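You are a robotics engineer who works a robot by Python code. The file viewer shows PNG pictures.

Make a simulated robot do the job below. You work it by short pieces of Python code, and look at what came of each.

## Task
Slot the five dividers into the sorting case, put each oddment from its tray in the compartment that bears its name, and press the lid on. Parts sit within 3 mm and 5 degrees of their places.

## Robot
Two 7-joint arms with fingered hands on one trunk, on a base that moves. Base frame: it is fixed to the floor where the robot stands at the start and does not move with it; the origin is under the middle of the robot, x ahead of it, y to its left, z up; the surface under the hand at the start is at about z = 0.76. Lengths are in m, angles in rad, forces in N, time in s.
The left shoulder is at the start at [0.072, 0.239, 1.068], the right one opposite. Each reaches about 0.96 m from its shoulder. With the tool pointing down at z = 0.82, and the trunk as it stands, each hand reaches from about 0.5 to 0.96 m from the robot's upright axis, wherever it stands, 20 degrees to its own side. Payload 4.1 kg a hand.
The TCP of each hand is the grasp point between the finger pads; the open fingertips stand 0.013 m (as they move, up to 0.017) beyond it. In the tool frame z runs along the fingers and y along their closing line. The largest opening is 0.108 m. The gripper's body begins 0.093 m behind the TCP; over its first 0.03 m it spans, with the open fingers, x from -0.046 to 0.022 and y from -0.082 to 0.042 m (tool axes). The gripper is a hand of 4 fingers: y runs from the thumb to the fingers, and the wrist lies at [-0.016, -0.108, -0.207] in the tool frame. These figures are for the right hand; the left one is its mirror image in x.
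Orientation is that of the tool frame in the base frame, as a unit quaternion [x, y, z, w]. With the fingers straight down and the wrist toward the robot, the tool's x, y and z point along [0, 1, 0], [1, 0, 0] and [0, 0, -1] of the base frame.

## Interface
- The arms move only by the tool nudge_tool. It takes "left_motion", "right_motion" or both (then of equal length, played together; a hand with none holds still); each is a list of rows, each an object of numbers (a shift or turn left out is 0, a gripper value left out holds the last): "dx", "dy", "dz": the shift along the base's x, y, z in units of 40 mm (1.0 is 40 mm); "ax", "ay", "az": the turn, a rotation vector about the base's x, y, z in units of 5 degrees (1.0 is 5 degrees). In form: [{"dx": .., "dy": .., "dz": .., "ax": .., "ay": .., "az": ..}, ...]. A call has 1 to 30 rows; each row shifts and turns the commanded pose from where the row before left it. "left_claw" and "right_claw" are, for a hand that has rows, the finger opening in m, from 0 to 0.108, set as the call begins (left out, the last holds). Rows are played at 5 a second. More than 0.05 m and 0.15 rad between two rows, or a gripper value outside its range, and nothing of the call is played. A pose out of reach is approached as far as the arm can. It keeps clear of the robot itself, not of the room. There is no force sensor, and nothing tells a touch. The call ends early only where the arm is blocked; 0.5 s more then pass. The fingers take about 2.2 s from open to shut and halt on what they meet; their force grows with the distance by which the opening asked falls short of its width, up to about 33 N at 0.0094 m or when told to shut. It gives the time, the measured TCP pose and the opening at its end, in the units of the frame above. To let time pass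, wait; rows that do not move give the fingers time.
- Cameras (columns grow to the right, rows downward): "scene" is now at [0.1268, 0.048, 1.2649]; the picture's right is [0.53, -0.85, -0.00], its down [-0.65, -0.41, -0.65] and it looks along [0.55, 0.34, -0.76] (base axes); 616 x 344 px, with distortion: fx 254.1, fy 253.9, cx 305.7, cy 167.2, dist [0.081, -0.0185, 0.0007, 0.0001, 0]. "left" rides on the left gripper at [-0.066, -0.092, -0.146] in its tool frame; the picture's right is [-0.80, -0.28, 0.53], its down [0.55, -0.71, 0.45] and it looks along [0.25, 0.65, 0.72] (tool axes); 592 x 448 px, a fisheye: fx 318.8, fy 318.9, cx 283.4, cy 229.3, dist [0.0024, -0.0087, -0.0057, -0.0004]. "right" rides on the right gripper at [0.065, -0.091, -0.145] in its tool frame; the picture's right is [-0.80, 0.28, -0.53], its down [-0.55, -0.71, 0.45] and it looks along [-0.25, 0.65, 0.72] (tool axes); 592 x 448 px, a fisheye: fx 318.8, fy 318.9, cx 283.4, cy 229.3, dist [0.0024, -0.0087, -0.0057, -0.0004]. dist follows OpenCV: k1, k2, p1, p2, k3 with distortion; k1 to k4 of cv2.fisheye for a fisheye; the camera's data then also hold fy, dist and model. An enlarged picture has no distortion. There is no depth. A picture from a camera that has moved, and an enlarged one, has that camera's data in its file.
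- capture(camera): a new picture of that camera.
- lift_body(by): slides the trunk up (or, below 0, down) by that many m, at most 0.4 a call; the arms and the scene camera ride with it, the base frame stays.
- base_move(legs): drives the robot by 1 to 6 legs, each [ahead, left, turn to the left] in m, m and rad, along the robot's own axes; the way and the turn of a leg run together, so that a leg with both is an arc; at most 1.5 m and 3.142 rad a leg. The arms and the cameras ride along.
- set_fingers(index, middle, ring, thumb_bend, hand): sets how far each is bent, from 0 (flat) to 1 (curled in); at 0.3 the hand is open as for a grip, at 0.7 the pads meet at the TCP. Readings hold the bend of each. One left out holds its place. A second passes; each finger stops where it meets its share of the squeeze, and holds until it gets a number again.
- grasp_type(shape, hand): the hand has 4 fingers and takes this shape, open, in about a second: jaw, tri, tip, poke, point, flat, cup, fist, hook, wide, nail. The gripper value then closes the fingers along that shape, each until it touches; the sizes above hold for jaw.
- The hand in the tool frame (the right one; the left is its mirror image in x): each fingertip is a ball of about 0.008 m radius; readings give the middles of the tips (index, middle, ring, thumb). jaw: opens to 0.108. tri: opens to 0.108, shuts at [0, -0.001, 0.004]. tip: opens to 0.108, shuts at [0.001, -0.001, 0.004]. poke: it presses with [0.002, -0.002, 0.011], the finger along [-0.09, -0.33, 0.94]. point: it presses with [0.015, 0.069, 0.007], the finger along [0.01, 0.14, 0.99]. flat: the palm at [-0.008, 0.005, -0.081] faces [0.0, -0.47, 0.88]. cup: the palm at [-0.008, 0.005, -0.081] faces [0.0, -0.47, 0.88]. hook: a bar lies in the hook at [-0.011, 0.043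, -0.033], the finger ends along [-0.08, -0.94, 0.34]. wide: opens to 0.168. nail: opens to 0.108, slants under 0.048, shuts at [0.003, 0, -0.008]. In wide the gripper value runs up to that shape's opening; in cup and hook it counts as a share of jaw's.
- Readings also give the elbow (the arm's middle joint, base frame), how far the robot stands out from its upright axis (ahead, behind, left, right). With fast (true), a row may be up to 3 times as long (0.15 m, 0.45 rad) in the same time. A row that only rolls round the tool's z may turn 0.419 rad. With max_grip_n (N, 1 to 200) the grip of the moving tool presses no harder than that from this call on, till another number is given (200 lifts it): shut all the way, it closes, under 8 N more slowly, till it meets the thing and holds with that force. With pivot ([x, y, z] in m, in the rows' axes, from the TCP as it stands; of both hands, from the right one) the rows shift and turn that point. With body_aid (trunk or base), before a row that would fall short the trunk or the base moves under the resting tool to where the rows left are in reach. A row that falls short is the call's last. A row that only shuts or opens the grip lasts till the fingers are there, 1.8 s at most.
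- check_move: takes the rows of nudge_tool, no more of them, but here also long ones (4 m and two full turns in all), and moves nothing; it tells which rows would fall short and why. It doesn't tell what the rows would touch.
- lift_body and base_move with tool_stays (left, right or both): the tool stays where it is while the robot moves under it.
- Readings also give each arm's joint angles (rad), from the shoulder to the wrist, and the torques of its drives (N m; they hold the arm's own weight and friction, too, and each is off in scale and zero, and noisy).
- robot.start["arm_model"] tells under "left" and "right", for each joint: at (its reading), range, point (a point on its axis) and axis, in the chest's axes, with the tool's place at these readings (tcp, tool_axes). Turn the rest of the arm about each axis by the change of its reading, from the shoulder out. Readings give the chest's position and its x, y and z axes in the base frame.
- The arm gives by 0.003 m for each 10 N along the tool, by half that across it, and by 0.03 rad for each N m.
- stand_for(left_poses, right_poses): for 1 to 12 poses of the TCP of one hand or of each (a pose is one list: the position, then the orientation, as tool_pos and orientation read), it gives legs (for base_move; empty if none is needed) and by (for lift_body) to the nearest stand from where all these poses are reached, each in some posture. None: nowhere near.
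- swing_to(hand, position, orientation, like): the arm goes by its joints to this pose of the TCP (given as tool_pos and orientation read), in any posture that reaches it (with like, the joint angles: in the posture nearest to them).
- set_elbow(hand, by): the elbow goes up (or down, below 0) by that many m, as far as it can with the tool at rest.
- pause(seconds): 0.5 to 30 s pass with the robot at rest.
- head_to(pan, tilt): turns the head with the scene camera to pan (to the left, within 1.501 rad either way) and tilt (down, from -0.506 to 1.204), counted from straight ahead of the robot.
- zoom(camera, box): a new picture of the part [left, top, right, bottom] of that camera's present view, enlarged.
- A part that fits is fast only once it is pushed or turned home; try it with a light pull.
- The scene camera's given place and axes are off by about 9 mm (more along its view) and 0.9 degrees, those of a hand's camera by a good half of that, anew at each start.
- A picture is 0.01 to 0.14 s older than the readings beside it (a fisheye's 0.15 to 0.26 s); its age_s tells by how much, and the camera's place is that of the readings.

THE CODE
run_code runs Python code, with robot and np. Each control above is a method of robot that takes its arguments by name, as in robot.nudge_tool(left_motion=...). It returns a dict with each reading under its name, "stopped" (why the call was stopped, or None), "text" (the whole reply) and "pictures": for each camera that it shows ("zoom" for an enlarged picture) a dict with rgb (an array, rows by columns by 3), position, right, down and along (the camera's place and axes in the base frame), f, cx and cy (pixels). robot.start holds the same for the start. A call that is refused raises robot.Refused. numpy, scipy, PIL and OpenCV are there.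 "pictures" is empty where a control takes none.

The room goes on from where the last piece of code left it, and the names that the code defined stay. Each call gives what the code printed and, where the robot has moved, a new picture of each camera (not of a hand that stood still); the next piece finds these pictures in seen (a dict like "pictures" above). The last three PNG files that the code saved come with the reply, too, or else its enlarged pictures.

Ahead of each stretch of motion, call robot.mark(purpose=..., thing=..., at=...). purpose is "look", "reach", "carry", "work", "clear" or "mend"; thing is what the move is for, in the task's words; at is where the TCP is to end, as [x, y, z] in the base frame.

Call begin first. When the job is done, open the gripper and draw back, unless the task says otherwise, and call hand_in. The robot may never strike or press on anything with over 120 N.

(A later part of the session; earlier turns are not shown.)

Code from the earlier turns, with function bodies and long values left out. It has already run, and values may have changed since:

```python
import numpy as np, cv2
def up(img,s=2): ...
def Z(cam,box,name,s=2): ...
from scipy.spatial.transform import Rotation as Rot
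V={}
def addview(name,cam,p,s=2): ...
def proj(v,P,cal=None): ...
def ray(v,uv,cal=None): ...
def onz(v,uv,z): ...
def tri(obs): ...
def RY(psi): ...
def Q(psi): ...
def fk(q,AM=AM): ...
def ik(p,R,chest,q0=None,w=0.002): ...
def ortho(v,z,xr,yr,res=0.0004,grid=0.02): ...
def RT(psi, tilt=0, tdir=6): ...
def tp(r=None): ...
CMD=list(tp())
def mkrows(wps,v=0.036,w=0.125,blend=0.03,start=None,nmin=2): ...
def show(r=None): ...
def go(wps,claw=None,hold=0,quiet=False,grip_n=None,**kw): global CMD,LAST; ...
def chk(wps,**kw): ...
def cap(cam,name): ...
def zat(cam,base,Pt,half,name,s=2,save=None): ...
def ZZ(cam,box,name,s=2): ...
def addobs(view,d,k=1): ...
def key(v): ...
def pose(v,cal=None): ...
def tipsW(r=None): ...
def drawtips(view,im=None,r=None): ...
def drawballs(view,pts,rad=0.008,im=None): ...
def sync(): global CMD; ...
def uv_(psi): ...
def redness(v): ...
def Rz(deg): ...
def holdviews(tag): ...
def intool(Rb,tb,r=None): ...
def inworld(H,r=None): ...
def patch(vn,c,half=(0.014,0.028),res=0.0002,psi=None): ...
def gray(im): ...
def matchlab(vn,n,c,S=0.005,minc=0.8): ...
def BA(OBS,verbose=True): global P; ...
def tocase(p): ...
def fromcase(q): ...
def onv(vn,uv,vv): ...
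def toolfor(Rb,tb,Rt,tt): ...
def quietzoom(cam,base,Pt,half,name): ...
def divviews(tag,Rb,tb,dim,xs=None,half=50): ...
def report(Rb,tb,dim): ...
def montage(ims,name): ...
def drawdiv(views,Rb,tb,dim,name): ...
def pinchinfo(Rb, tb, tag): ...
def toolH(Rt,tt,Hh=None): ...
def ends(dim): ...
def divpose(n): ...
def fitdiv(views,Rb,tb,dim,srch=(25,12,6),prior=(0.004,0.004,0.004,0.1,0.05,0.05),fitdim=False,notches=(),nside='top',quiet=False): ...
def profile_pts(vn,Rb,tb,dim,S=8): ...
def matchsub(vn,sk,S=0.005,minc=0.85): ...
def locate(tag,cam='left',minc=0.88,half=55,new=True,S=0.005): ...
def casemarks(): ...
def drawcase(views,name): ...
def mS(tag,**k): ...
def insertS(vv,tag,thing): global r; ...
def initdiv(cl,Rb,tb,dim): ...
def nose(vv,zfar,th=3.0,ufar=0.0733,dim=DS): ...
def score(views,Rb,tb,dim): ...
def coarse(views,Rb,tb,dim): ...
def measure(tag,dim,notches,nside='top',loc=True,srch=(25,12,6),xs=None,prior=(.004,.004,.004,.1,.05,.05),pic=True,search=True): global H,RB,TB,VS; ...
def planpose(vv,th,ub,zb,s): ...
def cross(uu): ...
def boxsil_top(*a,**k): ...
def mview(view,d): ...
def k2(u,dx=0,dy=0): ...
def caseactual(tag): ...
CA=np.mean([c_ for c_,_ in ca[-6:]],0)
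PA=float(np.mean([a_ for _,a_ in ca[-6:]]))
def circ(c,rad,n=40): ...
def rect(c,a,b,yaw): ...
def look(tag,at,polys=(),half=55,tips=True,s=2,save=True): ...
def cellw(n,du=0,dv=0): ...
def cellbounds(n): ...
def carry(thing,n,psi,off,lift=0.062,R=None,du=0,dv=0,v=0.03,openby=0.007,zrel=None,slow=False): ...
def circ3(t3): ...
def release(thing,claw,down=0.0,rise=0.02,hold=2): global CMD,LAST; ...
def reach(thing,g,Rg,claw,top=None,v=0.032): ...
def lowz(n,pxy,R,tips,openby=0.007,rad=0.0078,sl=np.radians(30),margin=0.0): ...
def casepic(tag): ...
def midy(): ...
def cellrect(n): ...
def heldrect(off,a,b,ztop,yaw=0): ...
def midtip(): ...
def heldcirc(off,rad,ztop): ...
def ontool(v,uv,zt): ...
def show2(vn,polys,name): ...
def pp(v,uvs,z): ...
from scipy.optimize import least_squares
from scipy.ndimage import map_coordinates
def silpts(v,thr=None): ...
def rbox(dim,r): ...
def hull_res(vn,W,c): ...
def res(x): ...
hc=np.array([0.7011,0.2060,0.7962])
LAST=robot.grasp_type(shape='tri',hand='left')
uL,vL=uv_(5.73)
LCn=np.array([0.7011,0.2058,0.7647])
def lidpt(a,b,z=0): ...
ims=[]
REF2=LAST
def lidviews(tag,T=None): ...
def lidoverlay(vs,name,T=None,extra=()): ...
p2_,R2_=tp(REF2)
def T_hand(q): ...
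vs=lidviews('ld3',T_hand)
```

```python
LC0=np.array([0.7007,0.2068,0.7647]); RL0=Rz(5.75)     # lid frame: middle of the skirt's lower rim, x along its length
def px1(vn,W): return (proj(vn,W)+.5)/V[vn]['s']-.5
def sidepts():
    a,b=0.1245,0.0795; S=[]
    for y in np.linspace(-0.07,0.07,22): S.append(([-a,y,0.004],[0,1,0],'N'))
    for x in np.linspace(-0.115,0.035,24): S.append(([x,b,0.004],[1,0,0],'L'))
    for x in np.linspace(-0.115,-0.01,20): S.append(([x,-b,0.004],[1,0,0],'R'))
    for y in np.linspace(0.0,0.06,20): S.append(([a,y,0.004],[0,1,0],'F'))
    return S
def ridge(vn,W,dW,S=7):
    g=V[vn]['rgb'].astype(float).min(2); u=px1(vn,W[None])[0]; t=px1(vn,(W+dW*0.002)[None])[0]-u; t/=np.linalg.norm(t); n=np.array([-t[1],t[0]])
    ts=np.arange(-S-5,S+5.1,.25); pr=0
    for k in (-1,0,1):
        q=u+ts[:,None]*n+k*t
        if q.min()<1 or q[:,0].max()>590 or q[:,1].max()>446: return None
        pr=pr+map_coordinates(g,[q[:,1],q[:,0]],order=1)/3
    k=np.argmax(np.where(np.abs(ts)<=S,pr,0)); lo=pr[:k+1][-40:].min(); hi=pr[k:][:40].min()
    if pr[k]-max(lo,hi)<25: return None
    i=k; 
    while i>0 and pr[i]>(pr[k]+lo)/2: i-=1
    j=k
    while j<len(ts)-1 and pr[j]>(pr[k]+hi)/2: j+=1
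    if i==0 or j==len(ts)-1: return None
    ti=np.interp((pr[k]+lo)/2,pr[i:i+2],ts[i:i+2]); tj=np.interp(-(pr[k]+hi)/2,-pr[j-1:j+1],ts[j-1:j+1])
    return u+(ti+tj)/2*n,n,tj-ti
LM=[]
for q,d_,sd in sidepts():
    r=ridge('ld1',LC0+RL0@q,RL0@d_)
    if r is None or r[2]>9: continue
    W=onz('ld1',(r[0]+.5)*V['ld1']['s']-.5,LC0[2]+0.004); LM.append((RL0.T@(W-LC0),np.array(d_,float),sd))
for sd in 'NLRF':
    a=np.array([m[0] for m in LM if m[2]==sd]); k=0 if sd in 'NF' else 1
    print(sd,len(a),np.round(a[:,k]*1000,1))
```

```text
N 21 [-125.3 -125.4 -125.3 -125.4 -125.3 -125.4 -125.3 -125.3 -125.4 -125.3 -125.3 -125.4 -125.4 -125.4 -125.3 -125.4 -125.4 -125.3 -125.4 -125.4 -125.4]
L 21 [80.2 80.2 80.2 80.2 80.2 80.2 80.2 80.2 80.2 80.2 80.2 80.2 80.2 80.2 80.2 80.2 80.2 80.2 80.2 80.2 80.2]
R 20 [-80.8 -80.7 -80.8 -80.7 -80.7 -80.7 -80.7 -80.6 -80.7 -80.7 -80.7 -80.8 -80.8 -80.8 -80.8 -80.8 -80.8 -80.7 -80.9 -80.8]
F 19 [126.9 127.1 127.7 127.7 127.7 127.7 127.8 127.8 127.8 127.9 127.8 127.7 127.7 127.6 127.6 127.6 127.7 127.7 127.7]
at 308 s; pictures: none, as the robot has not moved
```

```python
LM=[m for m in LM if not (m[2]=='F' and m[0][0]<0.1273)]
def fitlid(vn,Rl,tl,S=(7,3,2),sides='NLRF'):
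    x=np.zeros(6); R0_,t0_=Rl.copy(),tl.copy()
    mk=lambda x:(R0_@Rot.from_rotvec(x[3:]).as_matrix(),t0_+R0_@x[:3])
    for s_ in S:
        Rl,tl=mk(x); D=[]
        for q,d_,sd in LM:
            if sd not in sides: continue
            r=ridge(vn,tl+Rl@q,Rl@d_,s_)
            if r is not None and r[2]<10: D.append((q,r[0],r[1],sd))
        Q=np.array([d[0] for d in D]); U=np.array([d[1] for d in D]); N=np.array([d[2] for d in D])
        def res(x):
            Rl,tl=mk(x); return np.r_[((px1(vn,Q@Rl.T+tl)-U)*N).sum(1)/0.2,x/np.array([.003,.003,.003,.05,.05,.05])]
        so=least_squares(res,x,x_scale=[.001]*3+[.01]*3,loss='cauchy'); x=so.x
    from collections import Counter
    J=so.jac; cov=np.linalg.inv(J.T@J)
    print(dict(Counter(d[3] for d in D)),'med px %.2f'%(np.median(np.abs(so.fun[:-6]))*.2),'sd',np.round(np.sqrt(np.diag(cov))*[1000,1000,1000,57,57,57],2))
    return mk(x)
def lidrep(Rl,tl):
    e=Rot.from_matrix(Rl).as_euler('ZYX',degrees=True); print('lid centre',np.round(tl,4),'yaw, pitch(+: far end down), roll(+: left side up)',np.round(e,2))
Rl,tl=fitlid('ld2',RL0,LC0+[0.0006,0.002,0]); lidrep(Rl,tl); HL2=intool(Rl,tl,REF2); print(np.round(HL2[1],4))
Rl,tl=fitlid('ld3',*inworld(HL2)); lidrep(Rl,tl); HL=intool(Rl,tl); print(np.round(HL[1],4))
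```

```text
{'N': 21, 'L': 21, 'R': 20, 'F': 17} med px 0.04 sd [0.09 0.04 0.07 0.09 0.09 0.04]
lid centre [0.7017 0.2082 0.7632] yaw, pitch(+: far end down), roll(+: left side up) [ 5.71 -0.11 -0.08]
[ 0.0015 -0.0029  0.0246]
{'N': 21, 'L': 21, 'R': 20, 'F': 17} med px 0.06 sd [0.13 0.04 0.09 0.14 0.13 0.04]
lid centre [0.7012 0.21   0.7921] yaw, pitch(+: far end down), roll(+: left side up) [5.18 0.23 0.54]
[-0.0001 -0.0027  0.0243]
at 308 s; pictures: none, as the robot has not moved
```

```python
Rt=Rz(PA+90); ZSEAT=0.7949
pT,RT_=toolfor(Rl,tl,Rt,np.r_[CA[:2],ZSEAT+0.017])
print(pT)
wp=[(CMD[0]+[-0.02,0.004,0.026],None),(np.r_[pT[:2],CMD[0][2]+0.030],RT_),(pT,None)]
rows,_=mkrows(wp,v=0.026,w=0.1,blend=0.014); t=robot.check_move(left_motion=rows)['text']; print(len(rows),t.split('\n')[0])
if 'every row' in t:
    robot.mark(purpose='carry',thing='lid',at=[float(pT[0]),float(pT[1]),float(pT[2]-0.017)])
    go(wp,v=0.026,w=0.1,blend=0.014)
    cap('left','ld4')
    Rl,tl=fitlid('ld4',*inworld(HL),S=(5,3,2)); lidrep(Rl,tl); print(np.round(intool(Rl,tl)[1],4))
```

```text
[0.3832 0.2697 0.8353]
20 every row is in reach
t 313.5 stopped None pos [0.381  0.2675 0.8358] err mm [-2.2 -2.2  0.5] rot err deg [0.15 0.13 0.17] grip 0.0065 chest z 1.3055
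 tips [[-0.0101, 0.0076, 0.0042], [0.0092, 0.0093, 0.004], [0.0272, -0.0035, -0.0714], [0.0004, -0.0154, 0.0033]] q [0.546, 1.206, -1.717, 2.361, -0.255, -1.307, 1.953] tau [13.78, 12.14, 6.43, 6.12, -1.58, -0.25, 0.07]
{'N': 21, 'L': 21, 'R': 20, 'F': 17} med px 0.09 sd [0.14 0.05 0.1  0.15 0.14 0.04]
lid centre [0.377  0.2664 0.812 ] yaw, pitch(+: far end down), roll(+: left side up) [95.4  -0.42  0.87]
[-0.0009 -0.0042  0.0238]
at 313 s; pictures: scene, left
```

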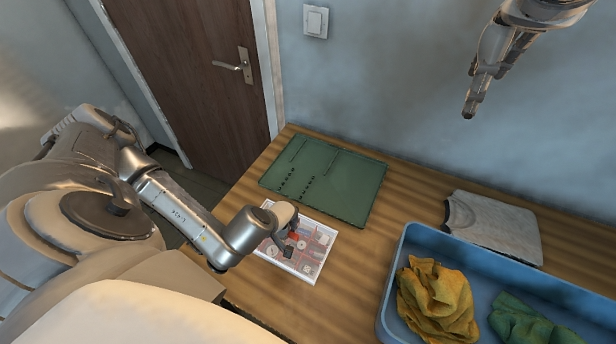

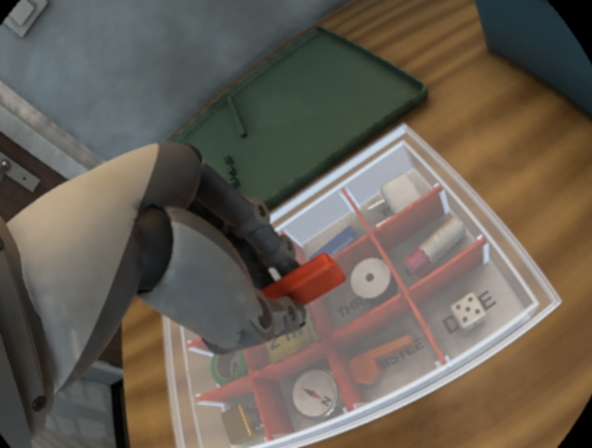

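```python
def cw(u,v,z=0,c=None,psi=None):
    a,b=uv_(PA if psi is None else psi); return (CA if c is None else c)+u*a+v*b+[0,0,z]
def caselines(c=None,psi=None):
    L=[]
    for hu,hv in ((.078,.123),(.075,.120)):
        cs=[(hu,hv),(hu,-hv),(-hu,-hv),(-hu,hv)]
        L+=[(np.linspace(cw(*cs[i],0,c,psi),cw(*cs[(i+1)%4],0,c,psi),70),(0,160,0)) for i in range(4)]
    for vv in (-.06,0,.06):
        for s in (-1,1): L.append((np.linspace(cw(-.074,vv+s*.0012,-.0022,c,psi),cw(.074,vv+s*.0012,-.0022,c,psi),50),(0,0,255)))
    for uu in (-.025,.025):
        for s in (-1,1): L.append((np.linspace(cw(uu+s*.0012,-.119,-.0022,c,psi),cw(uu+s*.0012,.119,-.0022,c,psi),80),(0,0,255)))
    return L
def overl(vs,L_,name):
    ims=[]
    for vn in vs:
        im=V[vn]['rgb'].copy(); R,t=pose(V[vn])
        for pl,col in L_:
            ok=((pl-t)@R)[:,2]>0.03
            if not ok.any(): continue
            for q in (proj(vn,pl[ok])+.5)/2-.5:
                if np.abs(q).max()<3000: cv2.circle(im,tuple(np.round(q*16).astype(int)),20,col,-1,cv2.LINE_AA,4)
        ims.append(im)
    montage(ims,name)
def caseviews(tag,half=36):
    return [quietzoom('left',tag,cw(u,v,0.003),half,tag+'c%d'%i) for i,(u,v) in enumerate([(-.068,-.112),(.066,-.11),(-.06,-.005),(-.062,.095)])]
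vs=[v for v in caseviews('ld4') if v]
overl(vs,caselines(),'m1.png')
```

```text
at 313 s; pictures: m1.png
```

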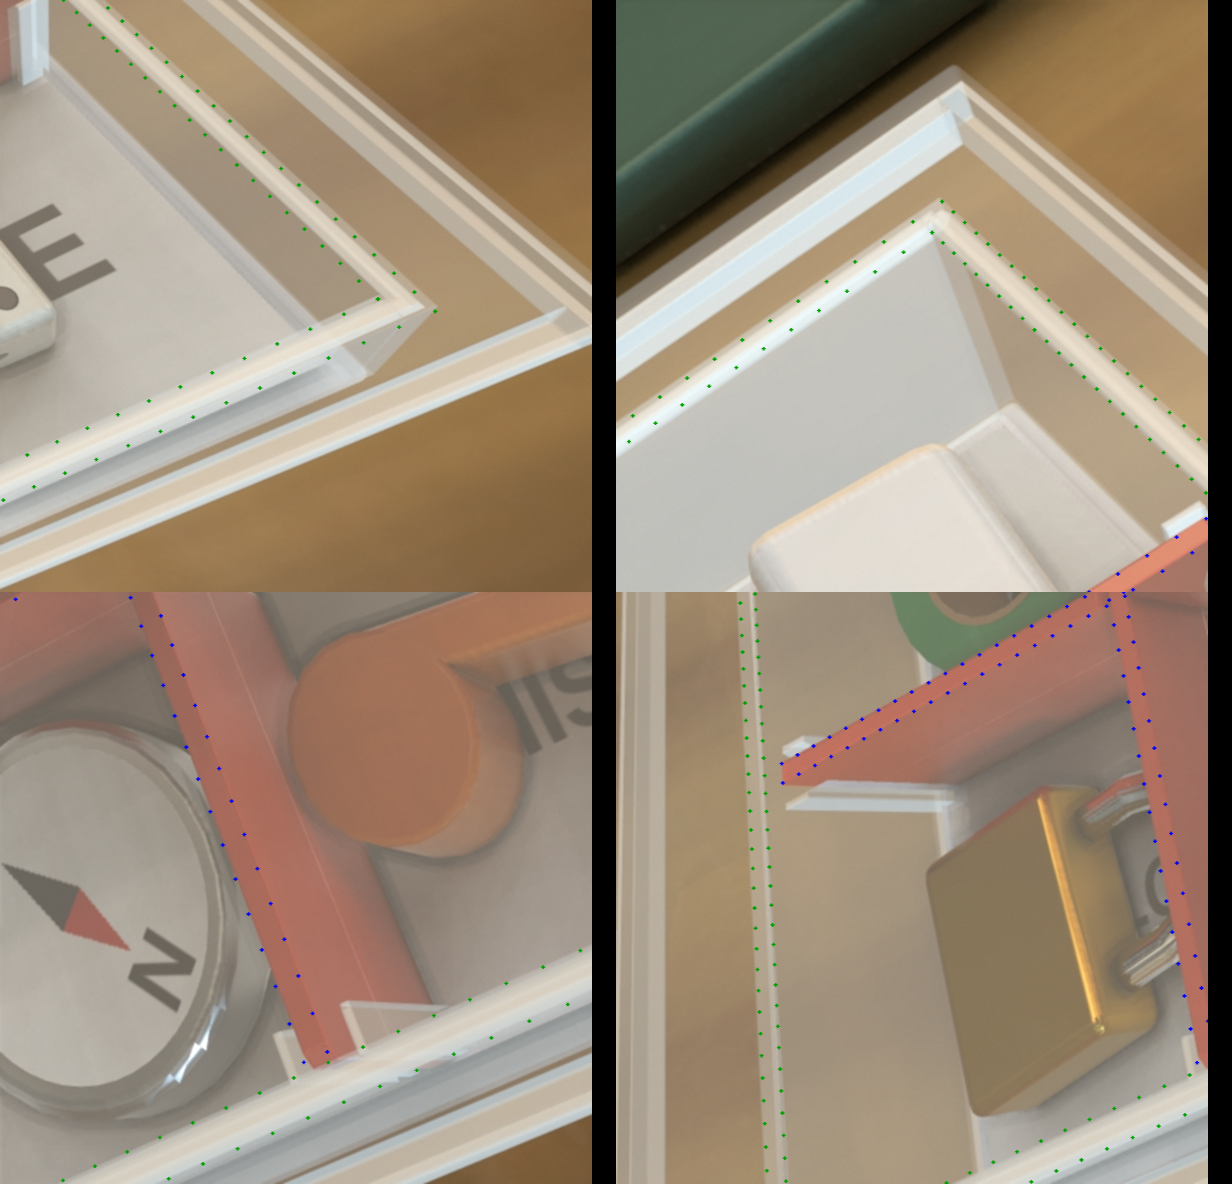

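```python
def fitcase(tag):
    vs=[quietzoom('left',tag,cw(u,v,-0.002),40,tag+'d%d'%i) for i,(u,v) in enumerate([(-.035,-.085),(.035,-.08),(-.04,-.01),(-.04,.075),(-.03,-.045)])]
    vs=[v for v in vs if v]; cam=pose(V[tag])[1]; a,b=uv_(PA); cu_,cv_=(cam-CA)@a,(cam-CA)@b
    E=[]
    for uu in (-.025,.025):
        s=np.sign(uu-cu_)
        for v in np.arange(-.112,.113,.002):
            if min(abs(v-k) for k in (-.06,0,.06))>0.012: E.append((np.array([uu+s*.0012,v,-.0022]),np.array([0,1.,0]),np.array([s,0,0])))
    for vv in (-.06,0,.06):
        s=np.sign(vv-cv_)
        for u in np.arange(-.068,.069,.002):
            if abs(abs(u)-.025)>0.012: E.append((np.array([u,vv+s*.0012,-.0022]),np.array([1.,0,0]),np.array([0,s,0])))
    x=np.zeros(6); mk=lambda x:(Rz(PA)@Rot.from_rotvec(x[3:]).as_matrix(),CA+x[:3])
    for S in (22,8,4):
        Rc,tc_=mk(x); G={}
        for vn in vs:
            rgb=V[vn]['rgb'].astype(float); red=(rgb[...,0]-rgb[...,1]-0.6*(rgb[...,1]-rgb[...,2]))/(rgb[...,0]+rgb[...,1]); D=[]
            for q,d_,o in E:
                W=tc_+Rc@q
                if (W-cam)@pose(V[vn])[0][:,2]<0.05: continue
                u=px1(vn,W[None])[0]
                if u.min()<S+8 or u.max()>584-S: continue
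                t=px1(vn,(W+Rc@d_*.001)[None])[0]-u; t/=np.linalg.norm(t); n=np.array([-t[1],t[0]]); n*=np.sign((px1(vn,(W+Rc@o*.001)[None])[0]-u)@n)
                ts=np.arange(-S-4,S+4.1,.25); qq=u+ts[:,None]*n; pr=map_coordinates(red,[qq[:,1],qq[:,0]],order=1)
                g=pr[:-16]-pr[16:]; k=np.argmax(g)
                if g[k]>0.07 and 0<k<len(g)-1: D.append((q,u+ts[k+8]*n,n))
            if D: G[vn]=[np.array([d[i] for d in D]) for i in range(3)]
        def res(x):
            Rc,tc_=mk(x); return np.concatenate([((px1(vn,Q@Rc.T+tc_)-U)*N).sum(1)/1.5 for vn,(Q,U,N) in G.items()]+[x/np.array([.003,.003,.0005,.001,.001,.02])])
        so=least_squares(res,x,x_scale=[.001]*3+[.005]*3,loss='cauchy'); x=so.x
    print('case n',len(so.fun)-6,'med px %.2f'%(np.median(np.abs(so.fun[:-6]))*1.5),'shift mm',np.round(x[:3]*1000,2),'rot deg',np.round(np.degrees(x[3:]),2))
    return mk(x)
def rel(Rl,tl,Rc,tc_):
    d=Rc.T@(tl-tc_); e=Rot.from_matrix(Rc.T@Rl@Rz(-90)).as_euler('ZYX',degrees=True)
    print('lid vs case: u,v,z(skirt over rim) mm',np.round(d*1000,2),'yaw, about v (+: far side down), about u (+: left up)',np.round(e,2),
          'corner z',[round(float((Rc.T@(tl+Rl@np.array([a,b,0])-tc_))[2])*1000,1) for a,b in ((.125,.08),(.125,-.08),(-.125,-.08),(-.125,.08))],'(nl fl fr nr)')
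def lidincam(tag,Rl,tl):
    R,t=pose(V[tag]); return R.T@Rl,R.T@(tl-t)
def lidfromcam(tag,H_):
    R,t=pose(V[tag]); return R@H_[0],t+R@H_[1]
Rc,tc_=fitcase('ld4'); rel(Rl,tl,Rc,tc_); HC=lidincam('ld4',Rl,tl)
pT,RT_=toolfor(Rl,tl,Rc@Rz(90),tc_+[0,0,0.0045])
print(pT-CMD[0])
if np.linalg.norm(pT-CMD[0])<0.012:
    go([(pT,RT_)],v=0.004)
    cap('left','ld5'); Rl,tl=lidfromcam('ld5',HC); Rc,tc_=fitcase('ld5'); rel(Rl,tl,Rc,tc_)
    Rl2,tl2=fitlid('ld5',Rl,tl,S=(2,2)); rel(Rl2,tl2,Rc,tc_)
    overl([v for v in caseviews('ld5') if v],caselines(tc_,np.degrees(np.arctan2(Rc[1,0],Rc[0,0]))),'m1.png')
```

```text
case n 161 med px 0.24 shift mm [ 0.24 -0.48  0.19] rot deg [-0.06  0.8   0.08]
lid vs case: u,v,z(skirt over rim) mm [-4.78 -1.27 10.79] yaw, about v (+: far side down), about u (+: left up) [-0.14  0.08  0.48] corner z [11.9, 11.7, 9.6, 9.8] (nl fl fr nr)
[ 0.0044  0.0019 -0.0064]
t 314.6 stopped None pos [0.3857 0.27   0.8291] err mm [-1.9 -1.6  0.1] rot err deg [ 0.07 -0.18  0.43] grip 0.0063 chest z 1.3055
 tips [[-0.0101, 0.0076, 0.0042], [0.0092, 0.0093, 0.004], [0.0272, -0.0035, -0.0714], [-0.0007, -0.0137, 0.0026]] q [0.539, 1.204, -1.707, 2.334, -0.257, -1.283, 1.967] tau [14.48, 12.69, 6.04, 6.03, -1.81, -0.29, 0.04]
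case n 150 med px 0.24 shift mm [ 1.05 -0.18  0.53] rot deg [-0.2   0.79  0.09]
lid vs case: u,v,z(skirt over rim) mm [ 0.67 -0.06  4.59] yaw, about v (+: far side down), about u (+: left up) [ 0.39 -0.12  0.14] corner z [4.7, 5.1, 4.5, 4.1] (nl fl fr nr)
{'N': 21, 'L': 21, 'R': 20, 'F': 17} med px 0.08 sd [0.11 0.05 0.08 0.11 0.11 0.06]
lid vs case: u,v,z(skirt over rim) mm [ 1.61 -0.26  4.35] yaw, about v (+: far side down), about u (+: left up) [ 0.15 -0.14  0.2 ] corner z [4.6, 5.0, 4.1, 3.7] (nl fl fr nr)
at 315 s; pictures: scene, left, m1.png
```

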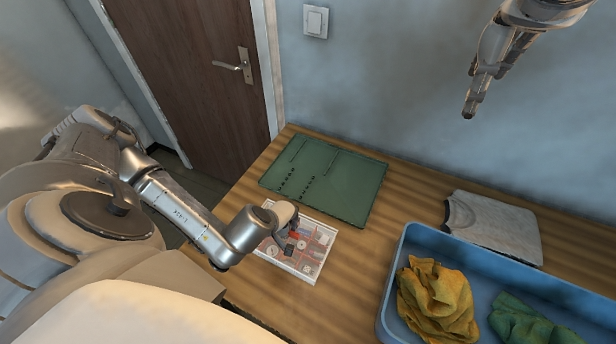

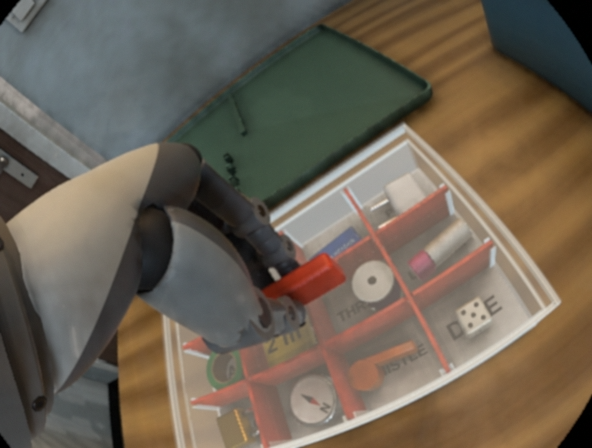

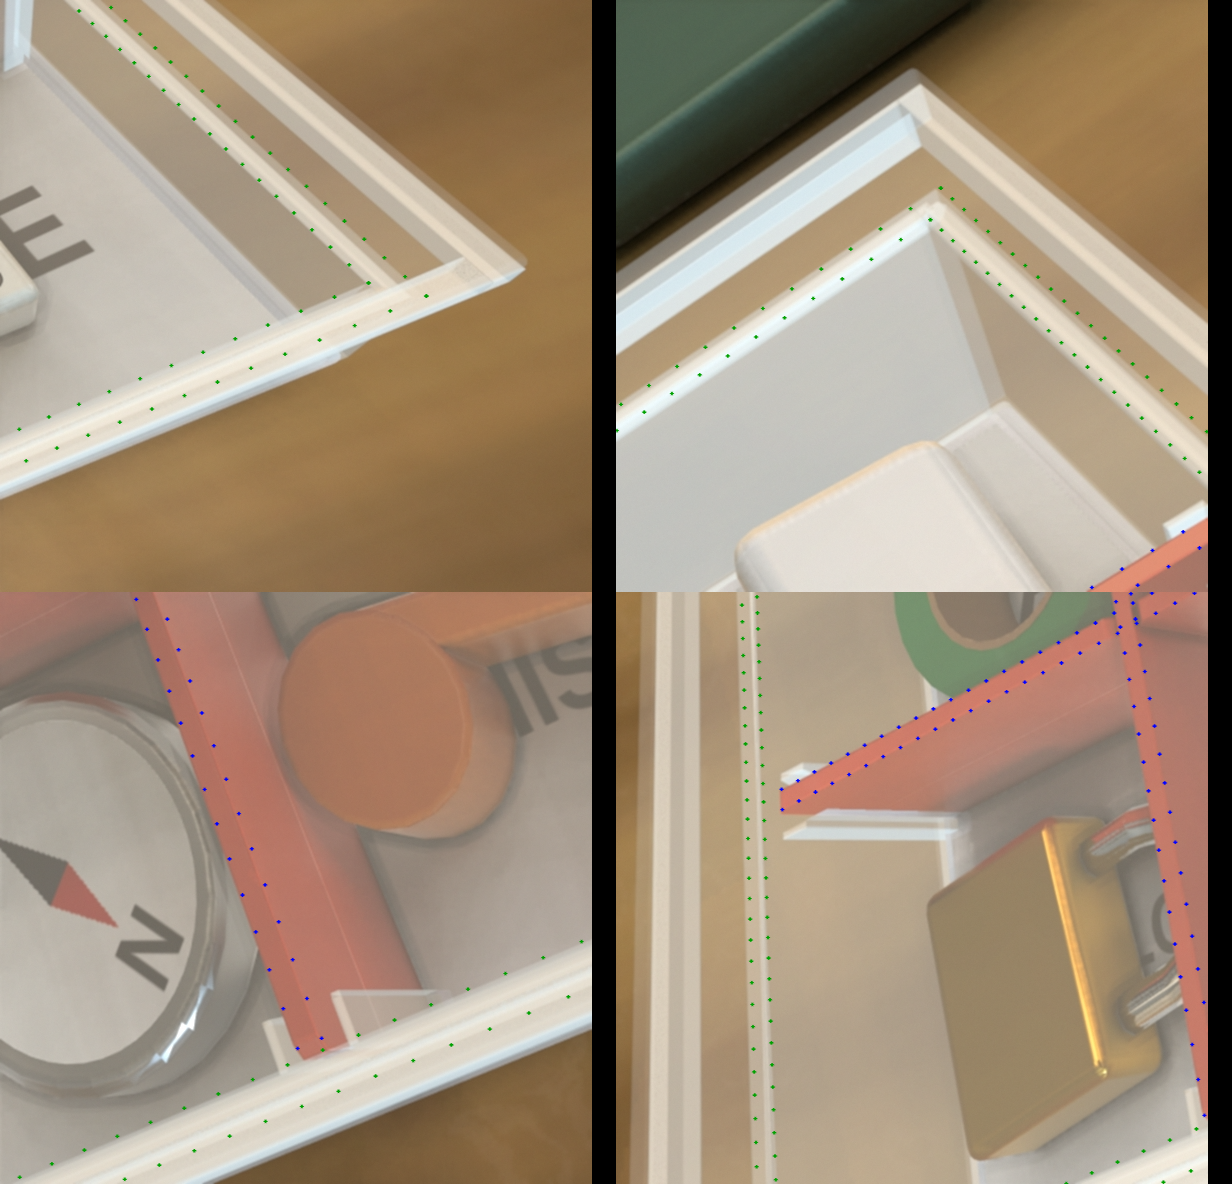

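```python
a_,b_=uv_(PA)
def uvc(W): d=np.array(W)-CA; return np.round([d@a_*1000,d@b_*1000],2)
zl=tl2[2]+0.008
print('ld5 lid corners (want +-81.55,-126.55)',uvc(onz('ld5c0',k2(np.array([528,263])),zl+0.0006)),uvc(onz('ld5c1',k2(np.array([297,67])),zl-0.001)))
print('ld5 rim far-right inner corner (75,-120)',uvc(onz('ld5c1',k2(np.array([931-616,222])),0.8009)),'outer (78,-123)',uvc(onz('ld5c1',k2(np.array([937-616,189])),0.8009)))
print('ld5 rim near-right inner',uvc(onz('ld5c0',k2(np.array([372,285])),0.8009)))
print('ld4 rim far-right outer',uvc(onz('ld4c1',k2(np.array([939-616,202])),0.8009)),'near-right outer',uvc(onz('ld4c0',k2(np.array([435,309])),0.8009)))
Rl3,tl3=fitlid('ld5',Rl,tl,S=(2,2),sides='NRF'); lidrep(Rl3,tl3); lidrep(Rl2,tl2); lidrep(Rl,tl); print(uvc(tl3),uvc(tl2),uvc(tl))
ZZ('scene',[232,190,346,290],'sc_lid1')
```

```text
ld5 lid corners (want +-81.55,-126.55) [ -78.46 -127.6 ] [  85.03 -126.36]
ld5 rim far-right inner corner (75,-120) [  76.31 -120.2 ] outer (78,-123) [  79.88 -123.02]
ld5 rim near-right inner [ -74.09 -120.65]
ld4 rim far-right outer [  78.14 -122.75] near-right outer [ -77.85 -123.17]
{'N': 21, 'R': 20, 'F': 17} med px 0.05 sd [0.12 0.36 0.13 0.16 0.11 0.07]
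lid centre [0.3844 0.2681 0.8056] yaw, pitch(+: far end down), roll(+: left side up) [95.84 -0.22  0.65]
lid centre [0.384  0.2683 0.8058] yaw, pitch(+: far end down), roll(+: left side up) [95.71  0.    0.65]
lid centre [0.3831 0.2684 0.806 ] yaw, pitch(+: far end down), roll(+: left side up) [95.94  0.05  0.67]
[ 3.06 -0.74] [ 2.7  -0.52] [ 1.76 -0.32]
at 315 s; pictures: sc_lid1.png
```

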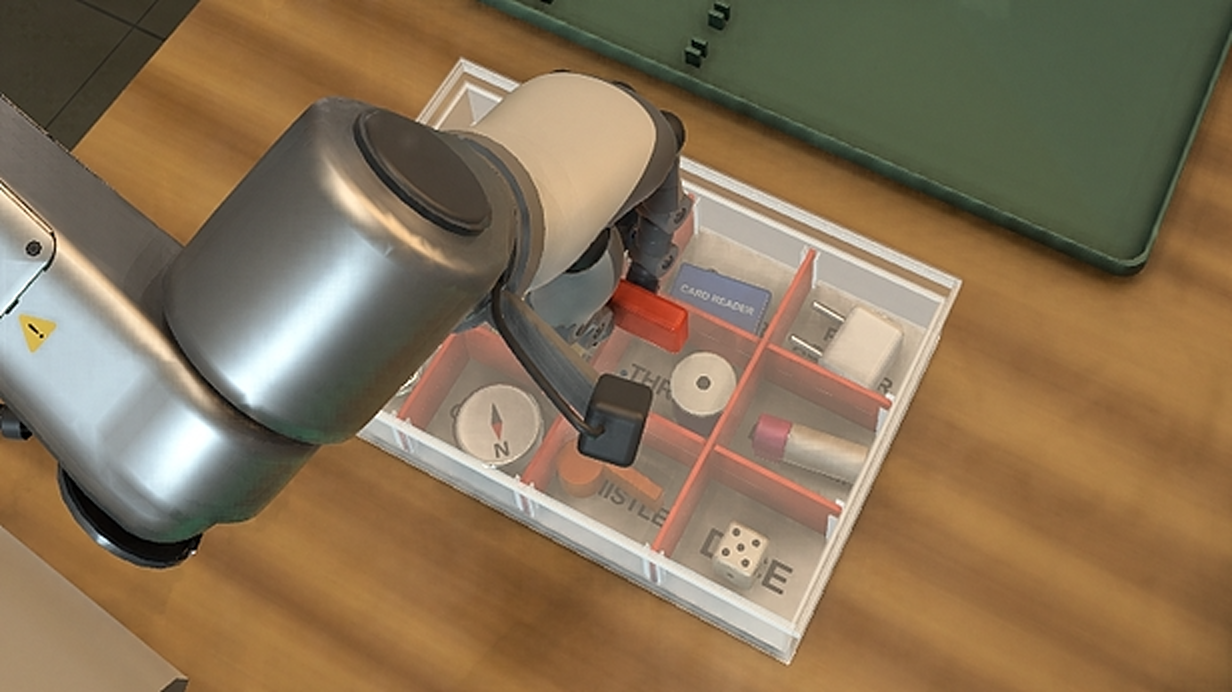

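```python
tlm=(tl2+tl3)/2; Rlm=Rl2
cc=cw(0.0013,-0.0004,0)
p1,R1=toolfor(Rlm,tlm,Rz(PA+90.03),cc+[0,0,0.002]); p2=p1+[0,0,-0.0055]
print(p1-CMD[0])
robot.mark(purpose='carry',thing='lid',at=[float(x) for x in p2])
HC=lidincam('ld5',Rlm,tlm)
go([(p1,R1),(p2,None)],v=0.003,blend=0.0005)
cap('left','ld6'); Rl,tl=lidfromcam('ld6',HC); lidrep(Rl,tl)
Rl2,tl2=fitlid('ld6',Rl,tl,S=(2,2)); lidrep(Rl2,tl2); Rc,tc_=fitcase('ld6'); rel(Rl2,tl2,Rz(PA),tc_)
overl([v for v in caseviews('ld6') if v],[],'m1.png')
ZZ('scene',[232,190,346,290],'sc_lid2')
```

```text
[-0.0018  0.     -0.0027]
t 316.1 stopped None pos [0.3831 0.2701 0.8212] err mm [-2.7 -1.6  0.4] rot err deg [-0.21  0.05  0.23] grip 0.0073 chest z 1.3088
 tips [[-0.0101, 0.0076, 0.0042], [0.0092, 0.0093, 0.004], [0.0272, -0.0035, -0.0714], [-0.0007, -0.0137, 0.0026]] q [0.524, 1.189, -1.717, 2.292, -0.297, -1.258, 1.986] tau [13.25, 12.9, 6.62, 6.28, -1.71, -0.37, 0.02]
lid centre [0.3825 0.2677 0.7973] yaw, pitch(+: far end down), roll(+: left side up) [95.24  0.34  0.05]
{'N': 16, 'L': 1, 'R': 20, 'F': 17} med px 0.05 sd [0.1  0.16 0.08 0.13 0.11 0.08]
lid centre [0.3817 0.2671 0.7971] yaw, pitch(+: far end down), roll(+: left side up) [95.54 -0.02  0.32]
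case n 142 med px 0.25 shift mm [ 0.46 -0.31  0.88] rot deg [-0.22  0.72  0.11]
lid vs case: u,v,z(skirt over rim) mm [-0.17 -1.11 -4.68] yaw, about v (+: far side down), about u (+: left up) [0.08 0.32 0.02] corner z [-4.2, -5.1, -5.2, -4.3] (nl fl fr nr)
at 316 s; pictures: scene, left, m1.png, sc_lid2.png
```

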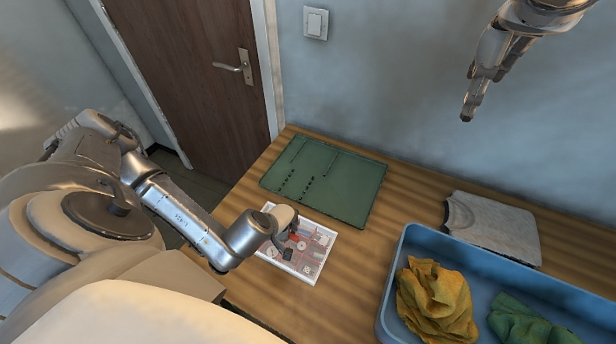

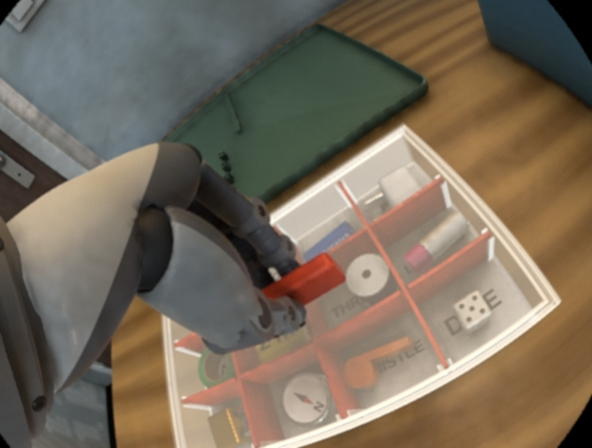

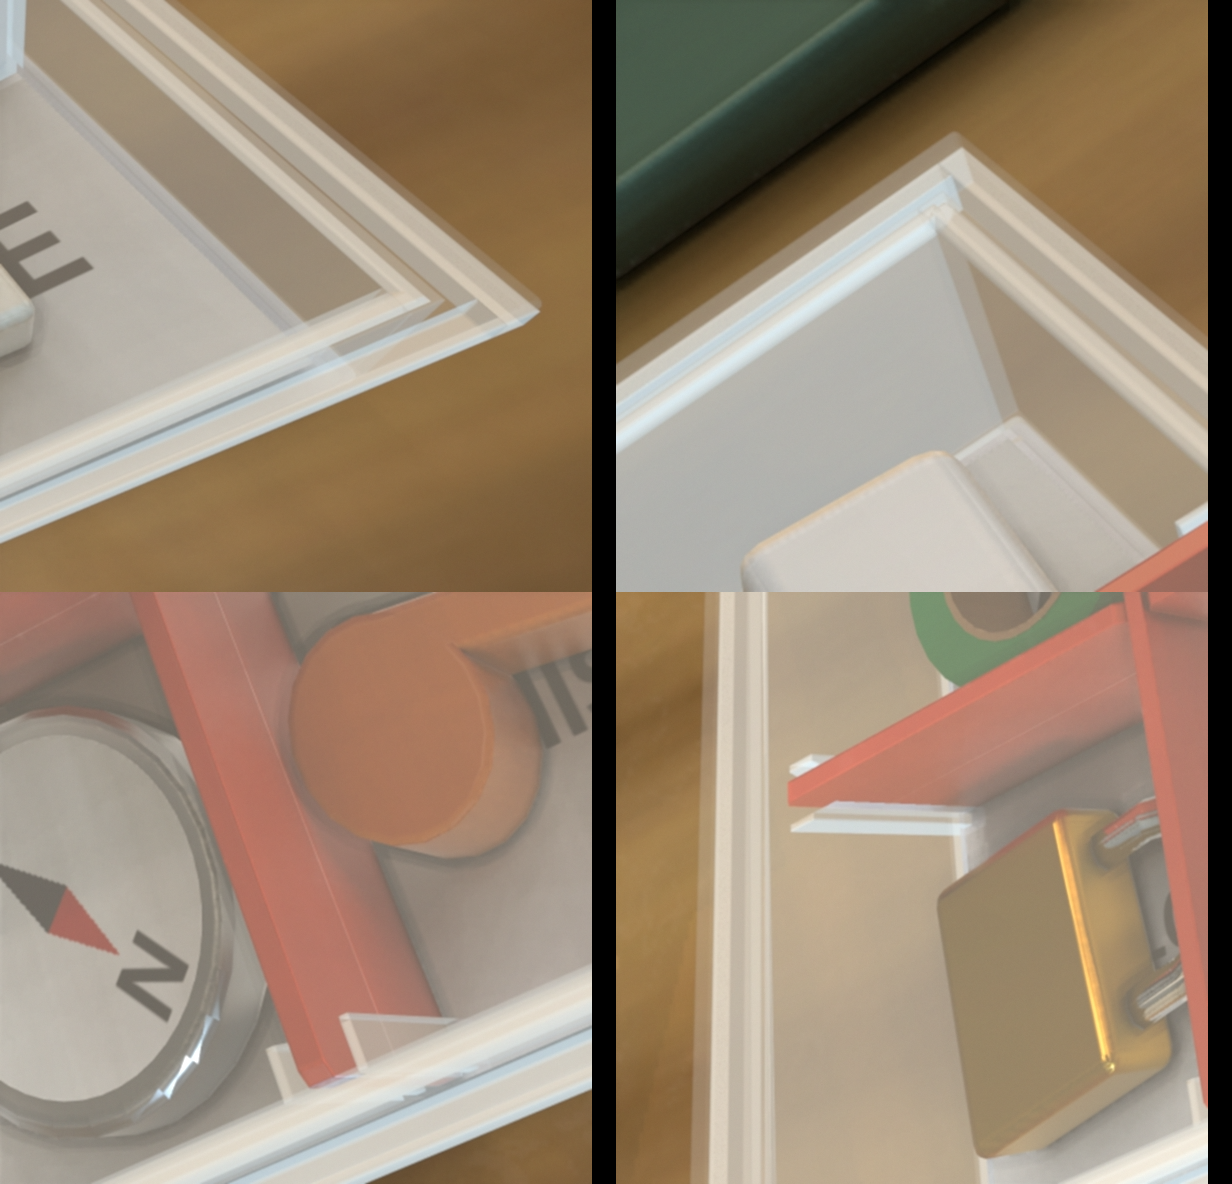

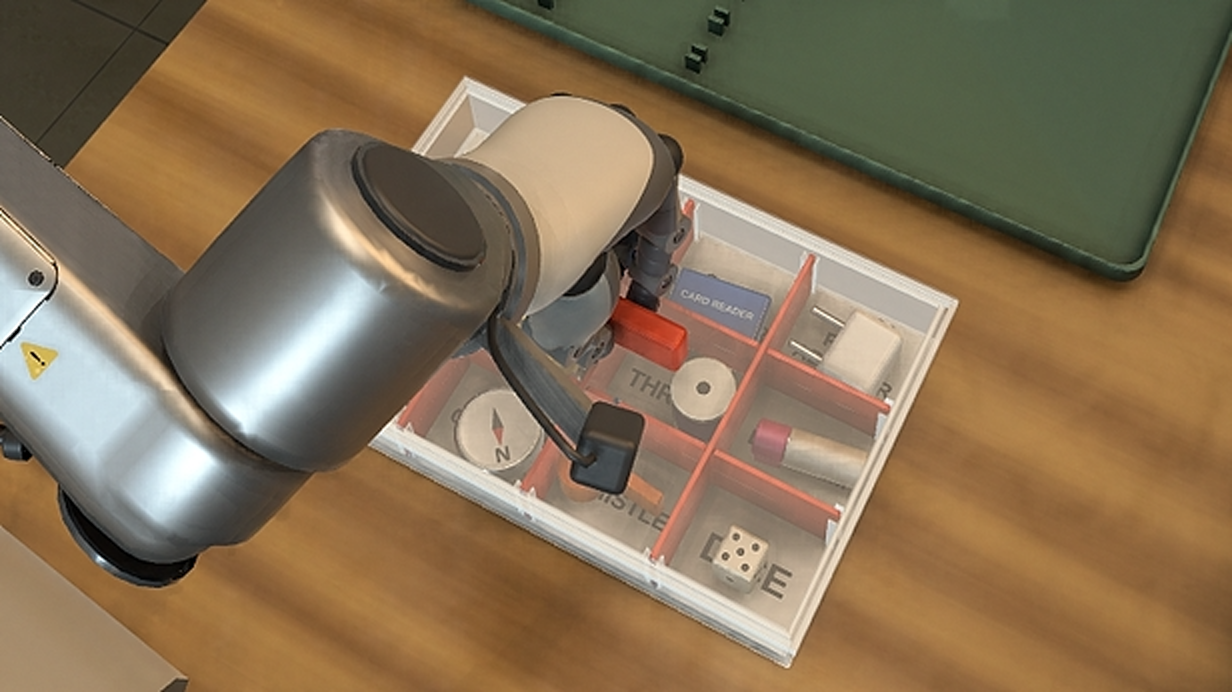

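```python
robot.mark(purpose='work',thing='lid',at=[float(CMD[0][0]),float(CMD[0][1]),0.815])
p1=CMD[0]+0.0009*b_+[0,0,-0.001]; p2=p1+[0,0,-0.0075]
go([(p1,None),(p2,None)],v=0.003,blend=0.0005,hold=1)
def lidcheck(tag,guess):
    cap('left',tag); Rl,tl=fitlid(tag,*guess,S=(3,2,2)); lidrep(Rl,tl); Rc,tc_=fitcase(tag); rel(Rl,tl,Rz(PA),tc_)
    overl([v for v in caseviews(tag) if v],[],'m1.png'); ZZ('scene',[232,190,346,290],'sc_'+tag)
    return Rl,tl
Rl,tl=lidcheck('ld7',(Rz(PA+90),cw(0.0005,-0.0004,-0.0055)))
print(np.round(intool(Rl,tl)[1],4))
```

```text
t 317.8 stopped None pos [0.3839 0.2694 0.8193] err mm [-1.8 -3.2  7. ] rot err deg [-0.2  -0.11  0.15] grip 0.0073 chest z 1.3097
 tips [[-0.0101, 0.0076, 0.0042], [0.0089, 0.0076, 0.004], [0.0272, -0.0035, -0.0714], [-0.0003, -0.0149, 0.0029]] q [0.517, 1.185, -1.714, 2.278, -0.302, -1.246, 1.988] tau [10.32, 11.18, 3.32, 3.48, -0.05, 0.66, 0.0]
{'L': 15, 'R': 20, 'F': 17} med px 0.03 sd [0.65 0.09 0.35 0.19 0.1  0.05]
lid centre [0.3816 0.2681 0.7966] yaw, pitch(+: far end down), roll(+: left side up) [95.6  -0.2  -0.02]
case n 136 med px 0.25 shift mm [0.88 0.98 1.11] rot deg [-0.02  0.71  0.06]
lid vs case: u,v,z(skirt over rim) mm [-0.71 -1.38 -5.46] yaw, about v (+: far side down), about u (+: left up) [ 0.13 -0.02  0.2 ] corner z [-5.0, -5.0, -5.9, -5.9] (nl fl fr nr)
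[-0.0009 -0.003   0.0227]
at 318 s; pictures: scene, left, m1.png, sc_ld7.png
```

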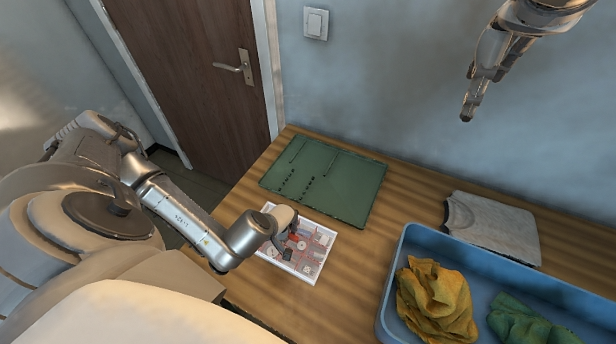

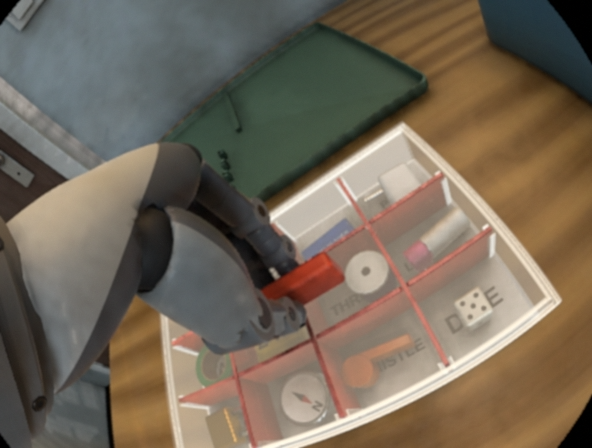

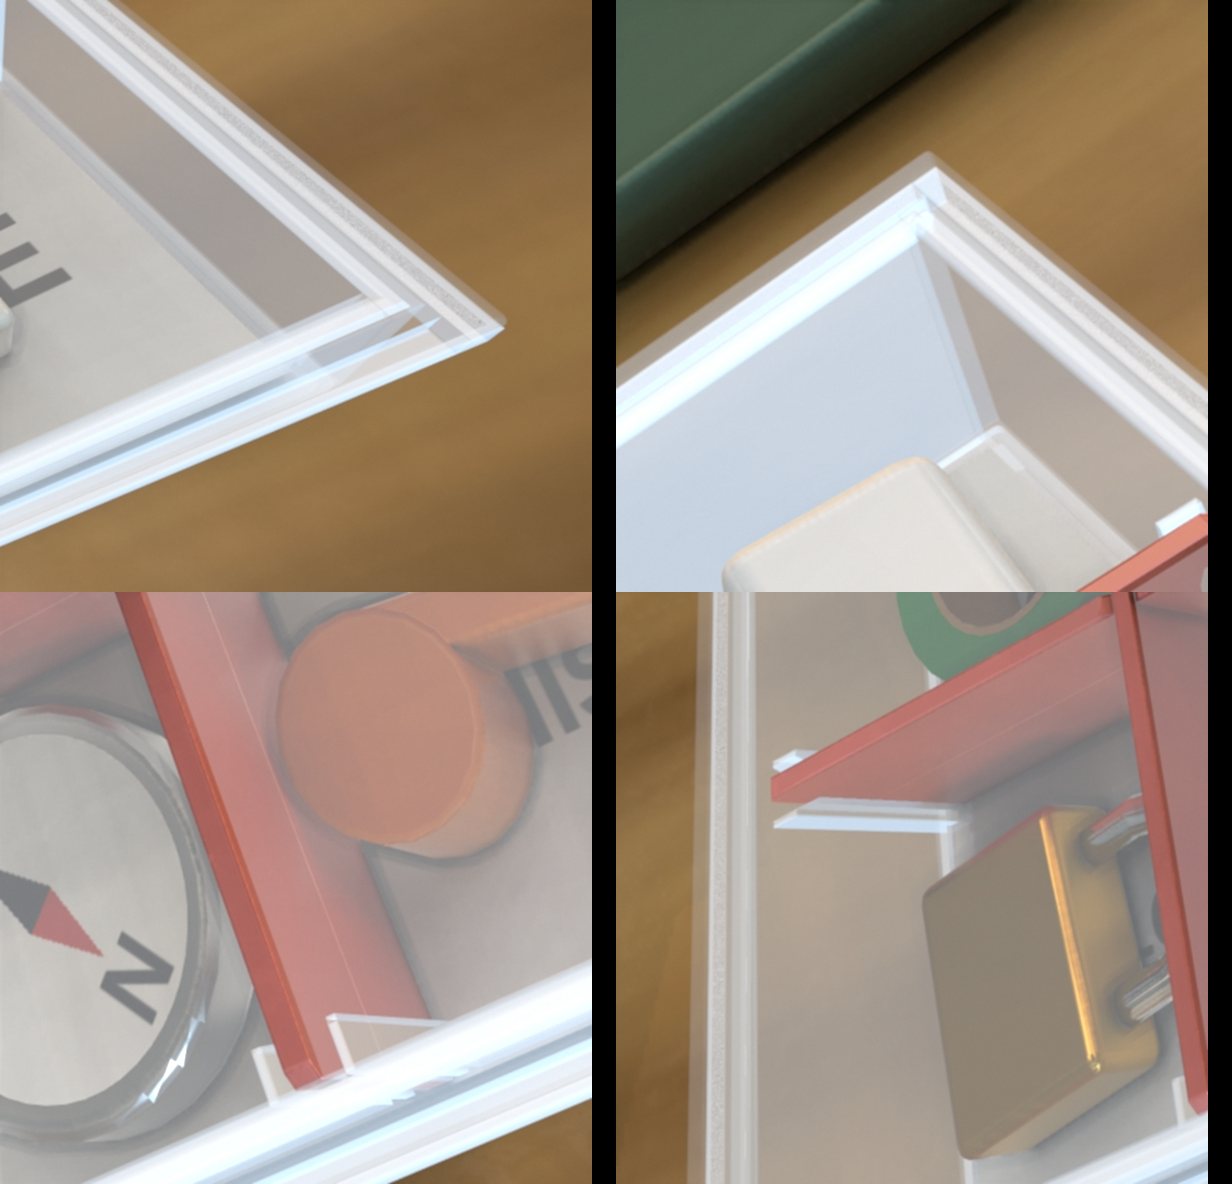

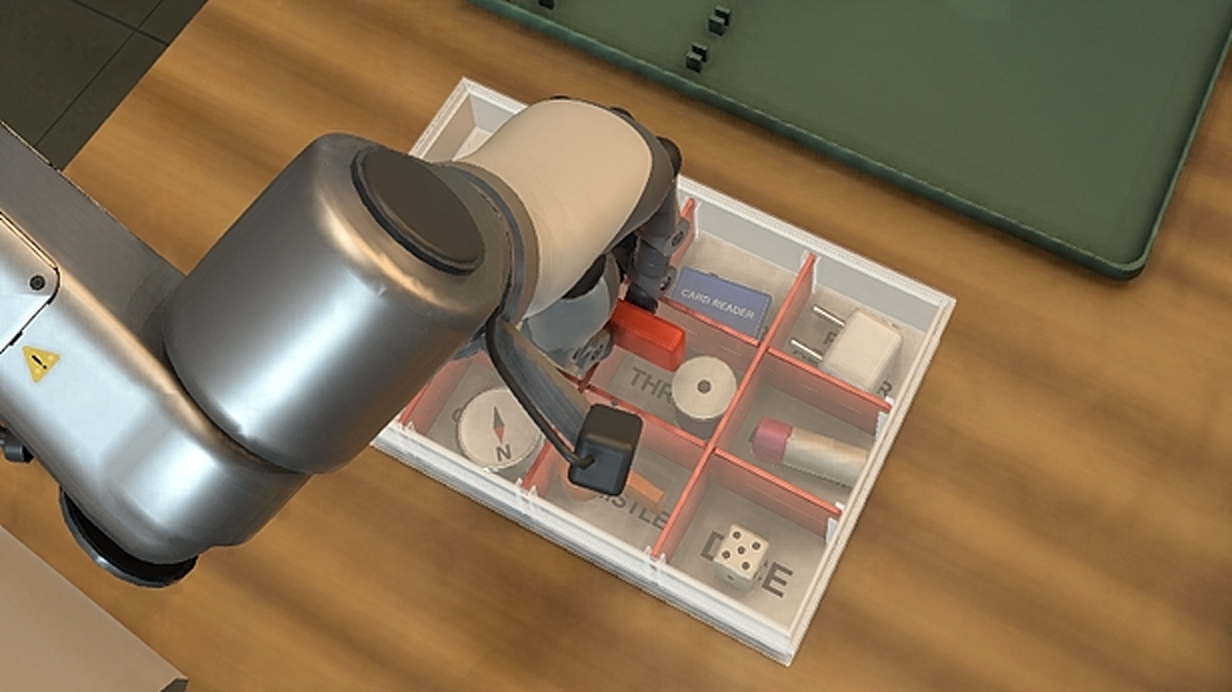

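```python
go([(CMD[0]+[0,0,-0.006],None)],v=0.003,hold=1)
Rl,tl=lidcheck('ld8',(Rl,tl))
print(np.round(intool(Rl,tl)[1],4))
```

```text
t 319.5 stopped None pos [0.3846 0.2699 0.8164] err mm [-1.1 -2.7 10.1] rot err deg [-0.29 -0.03  0.07] grip 0.0082 chest z 1.3079
 tips [[-0.0101, 0.0076, 0.0042], [0.0089, 0.0076, 0.004], [0.0272, -0.0035, -0.0714], [-0.0003, -0.0149, 0.0029]] q [0.515, 1.183, -1.71, 2.272, -0.3, -1.237, 1.986] tau [4.99, 9.1, -1.0, 1.41, 1.73, 1.57, -0.01]
{'L': 1, 'R': 20, 'F': 17} med px 0.03 sd [2.62 1.   1.41 0.39 0.4  0.43]
lid centre [0.3808 0.2677 0.7952] yaw, pitch(+: far end down), roll(+: left side up) [95.62 -0.19 -0.12]
case n 137 med px 0.24 shift mm [-0.47  0.53  0.11] rot deg [-0.16  0.73 -0.01]
lid vs case: u,v,z(skirt over rim) mm [-0.12 -1.35 -5.87] yaw, about v (+: far side down), about u (+: left up) [ 0.15 -0.12  0.19] corner z [-5.6, -5.3, -6.1, -6.5] (nl fl fr nr)
[-0.0016 -0.0045  0.0211]
at 319 s; pictures: scene, m1.png, sc_ld8.png
```

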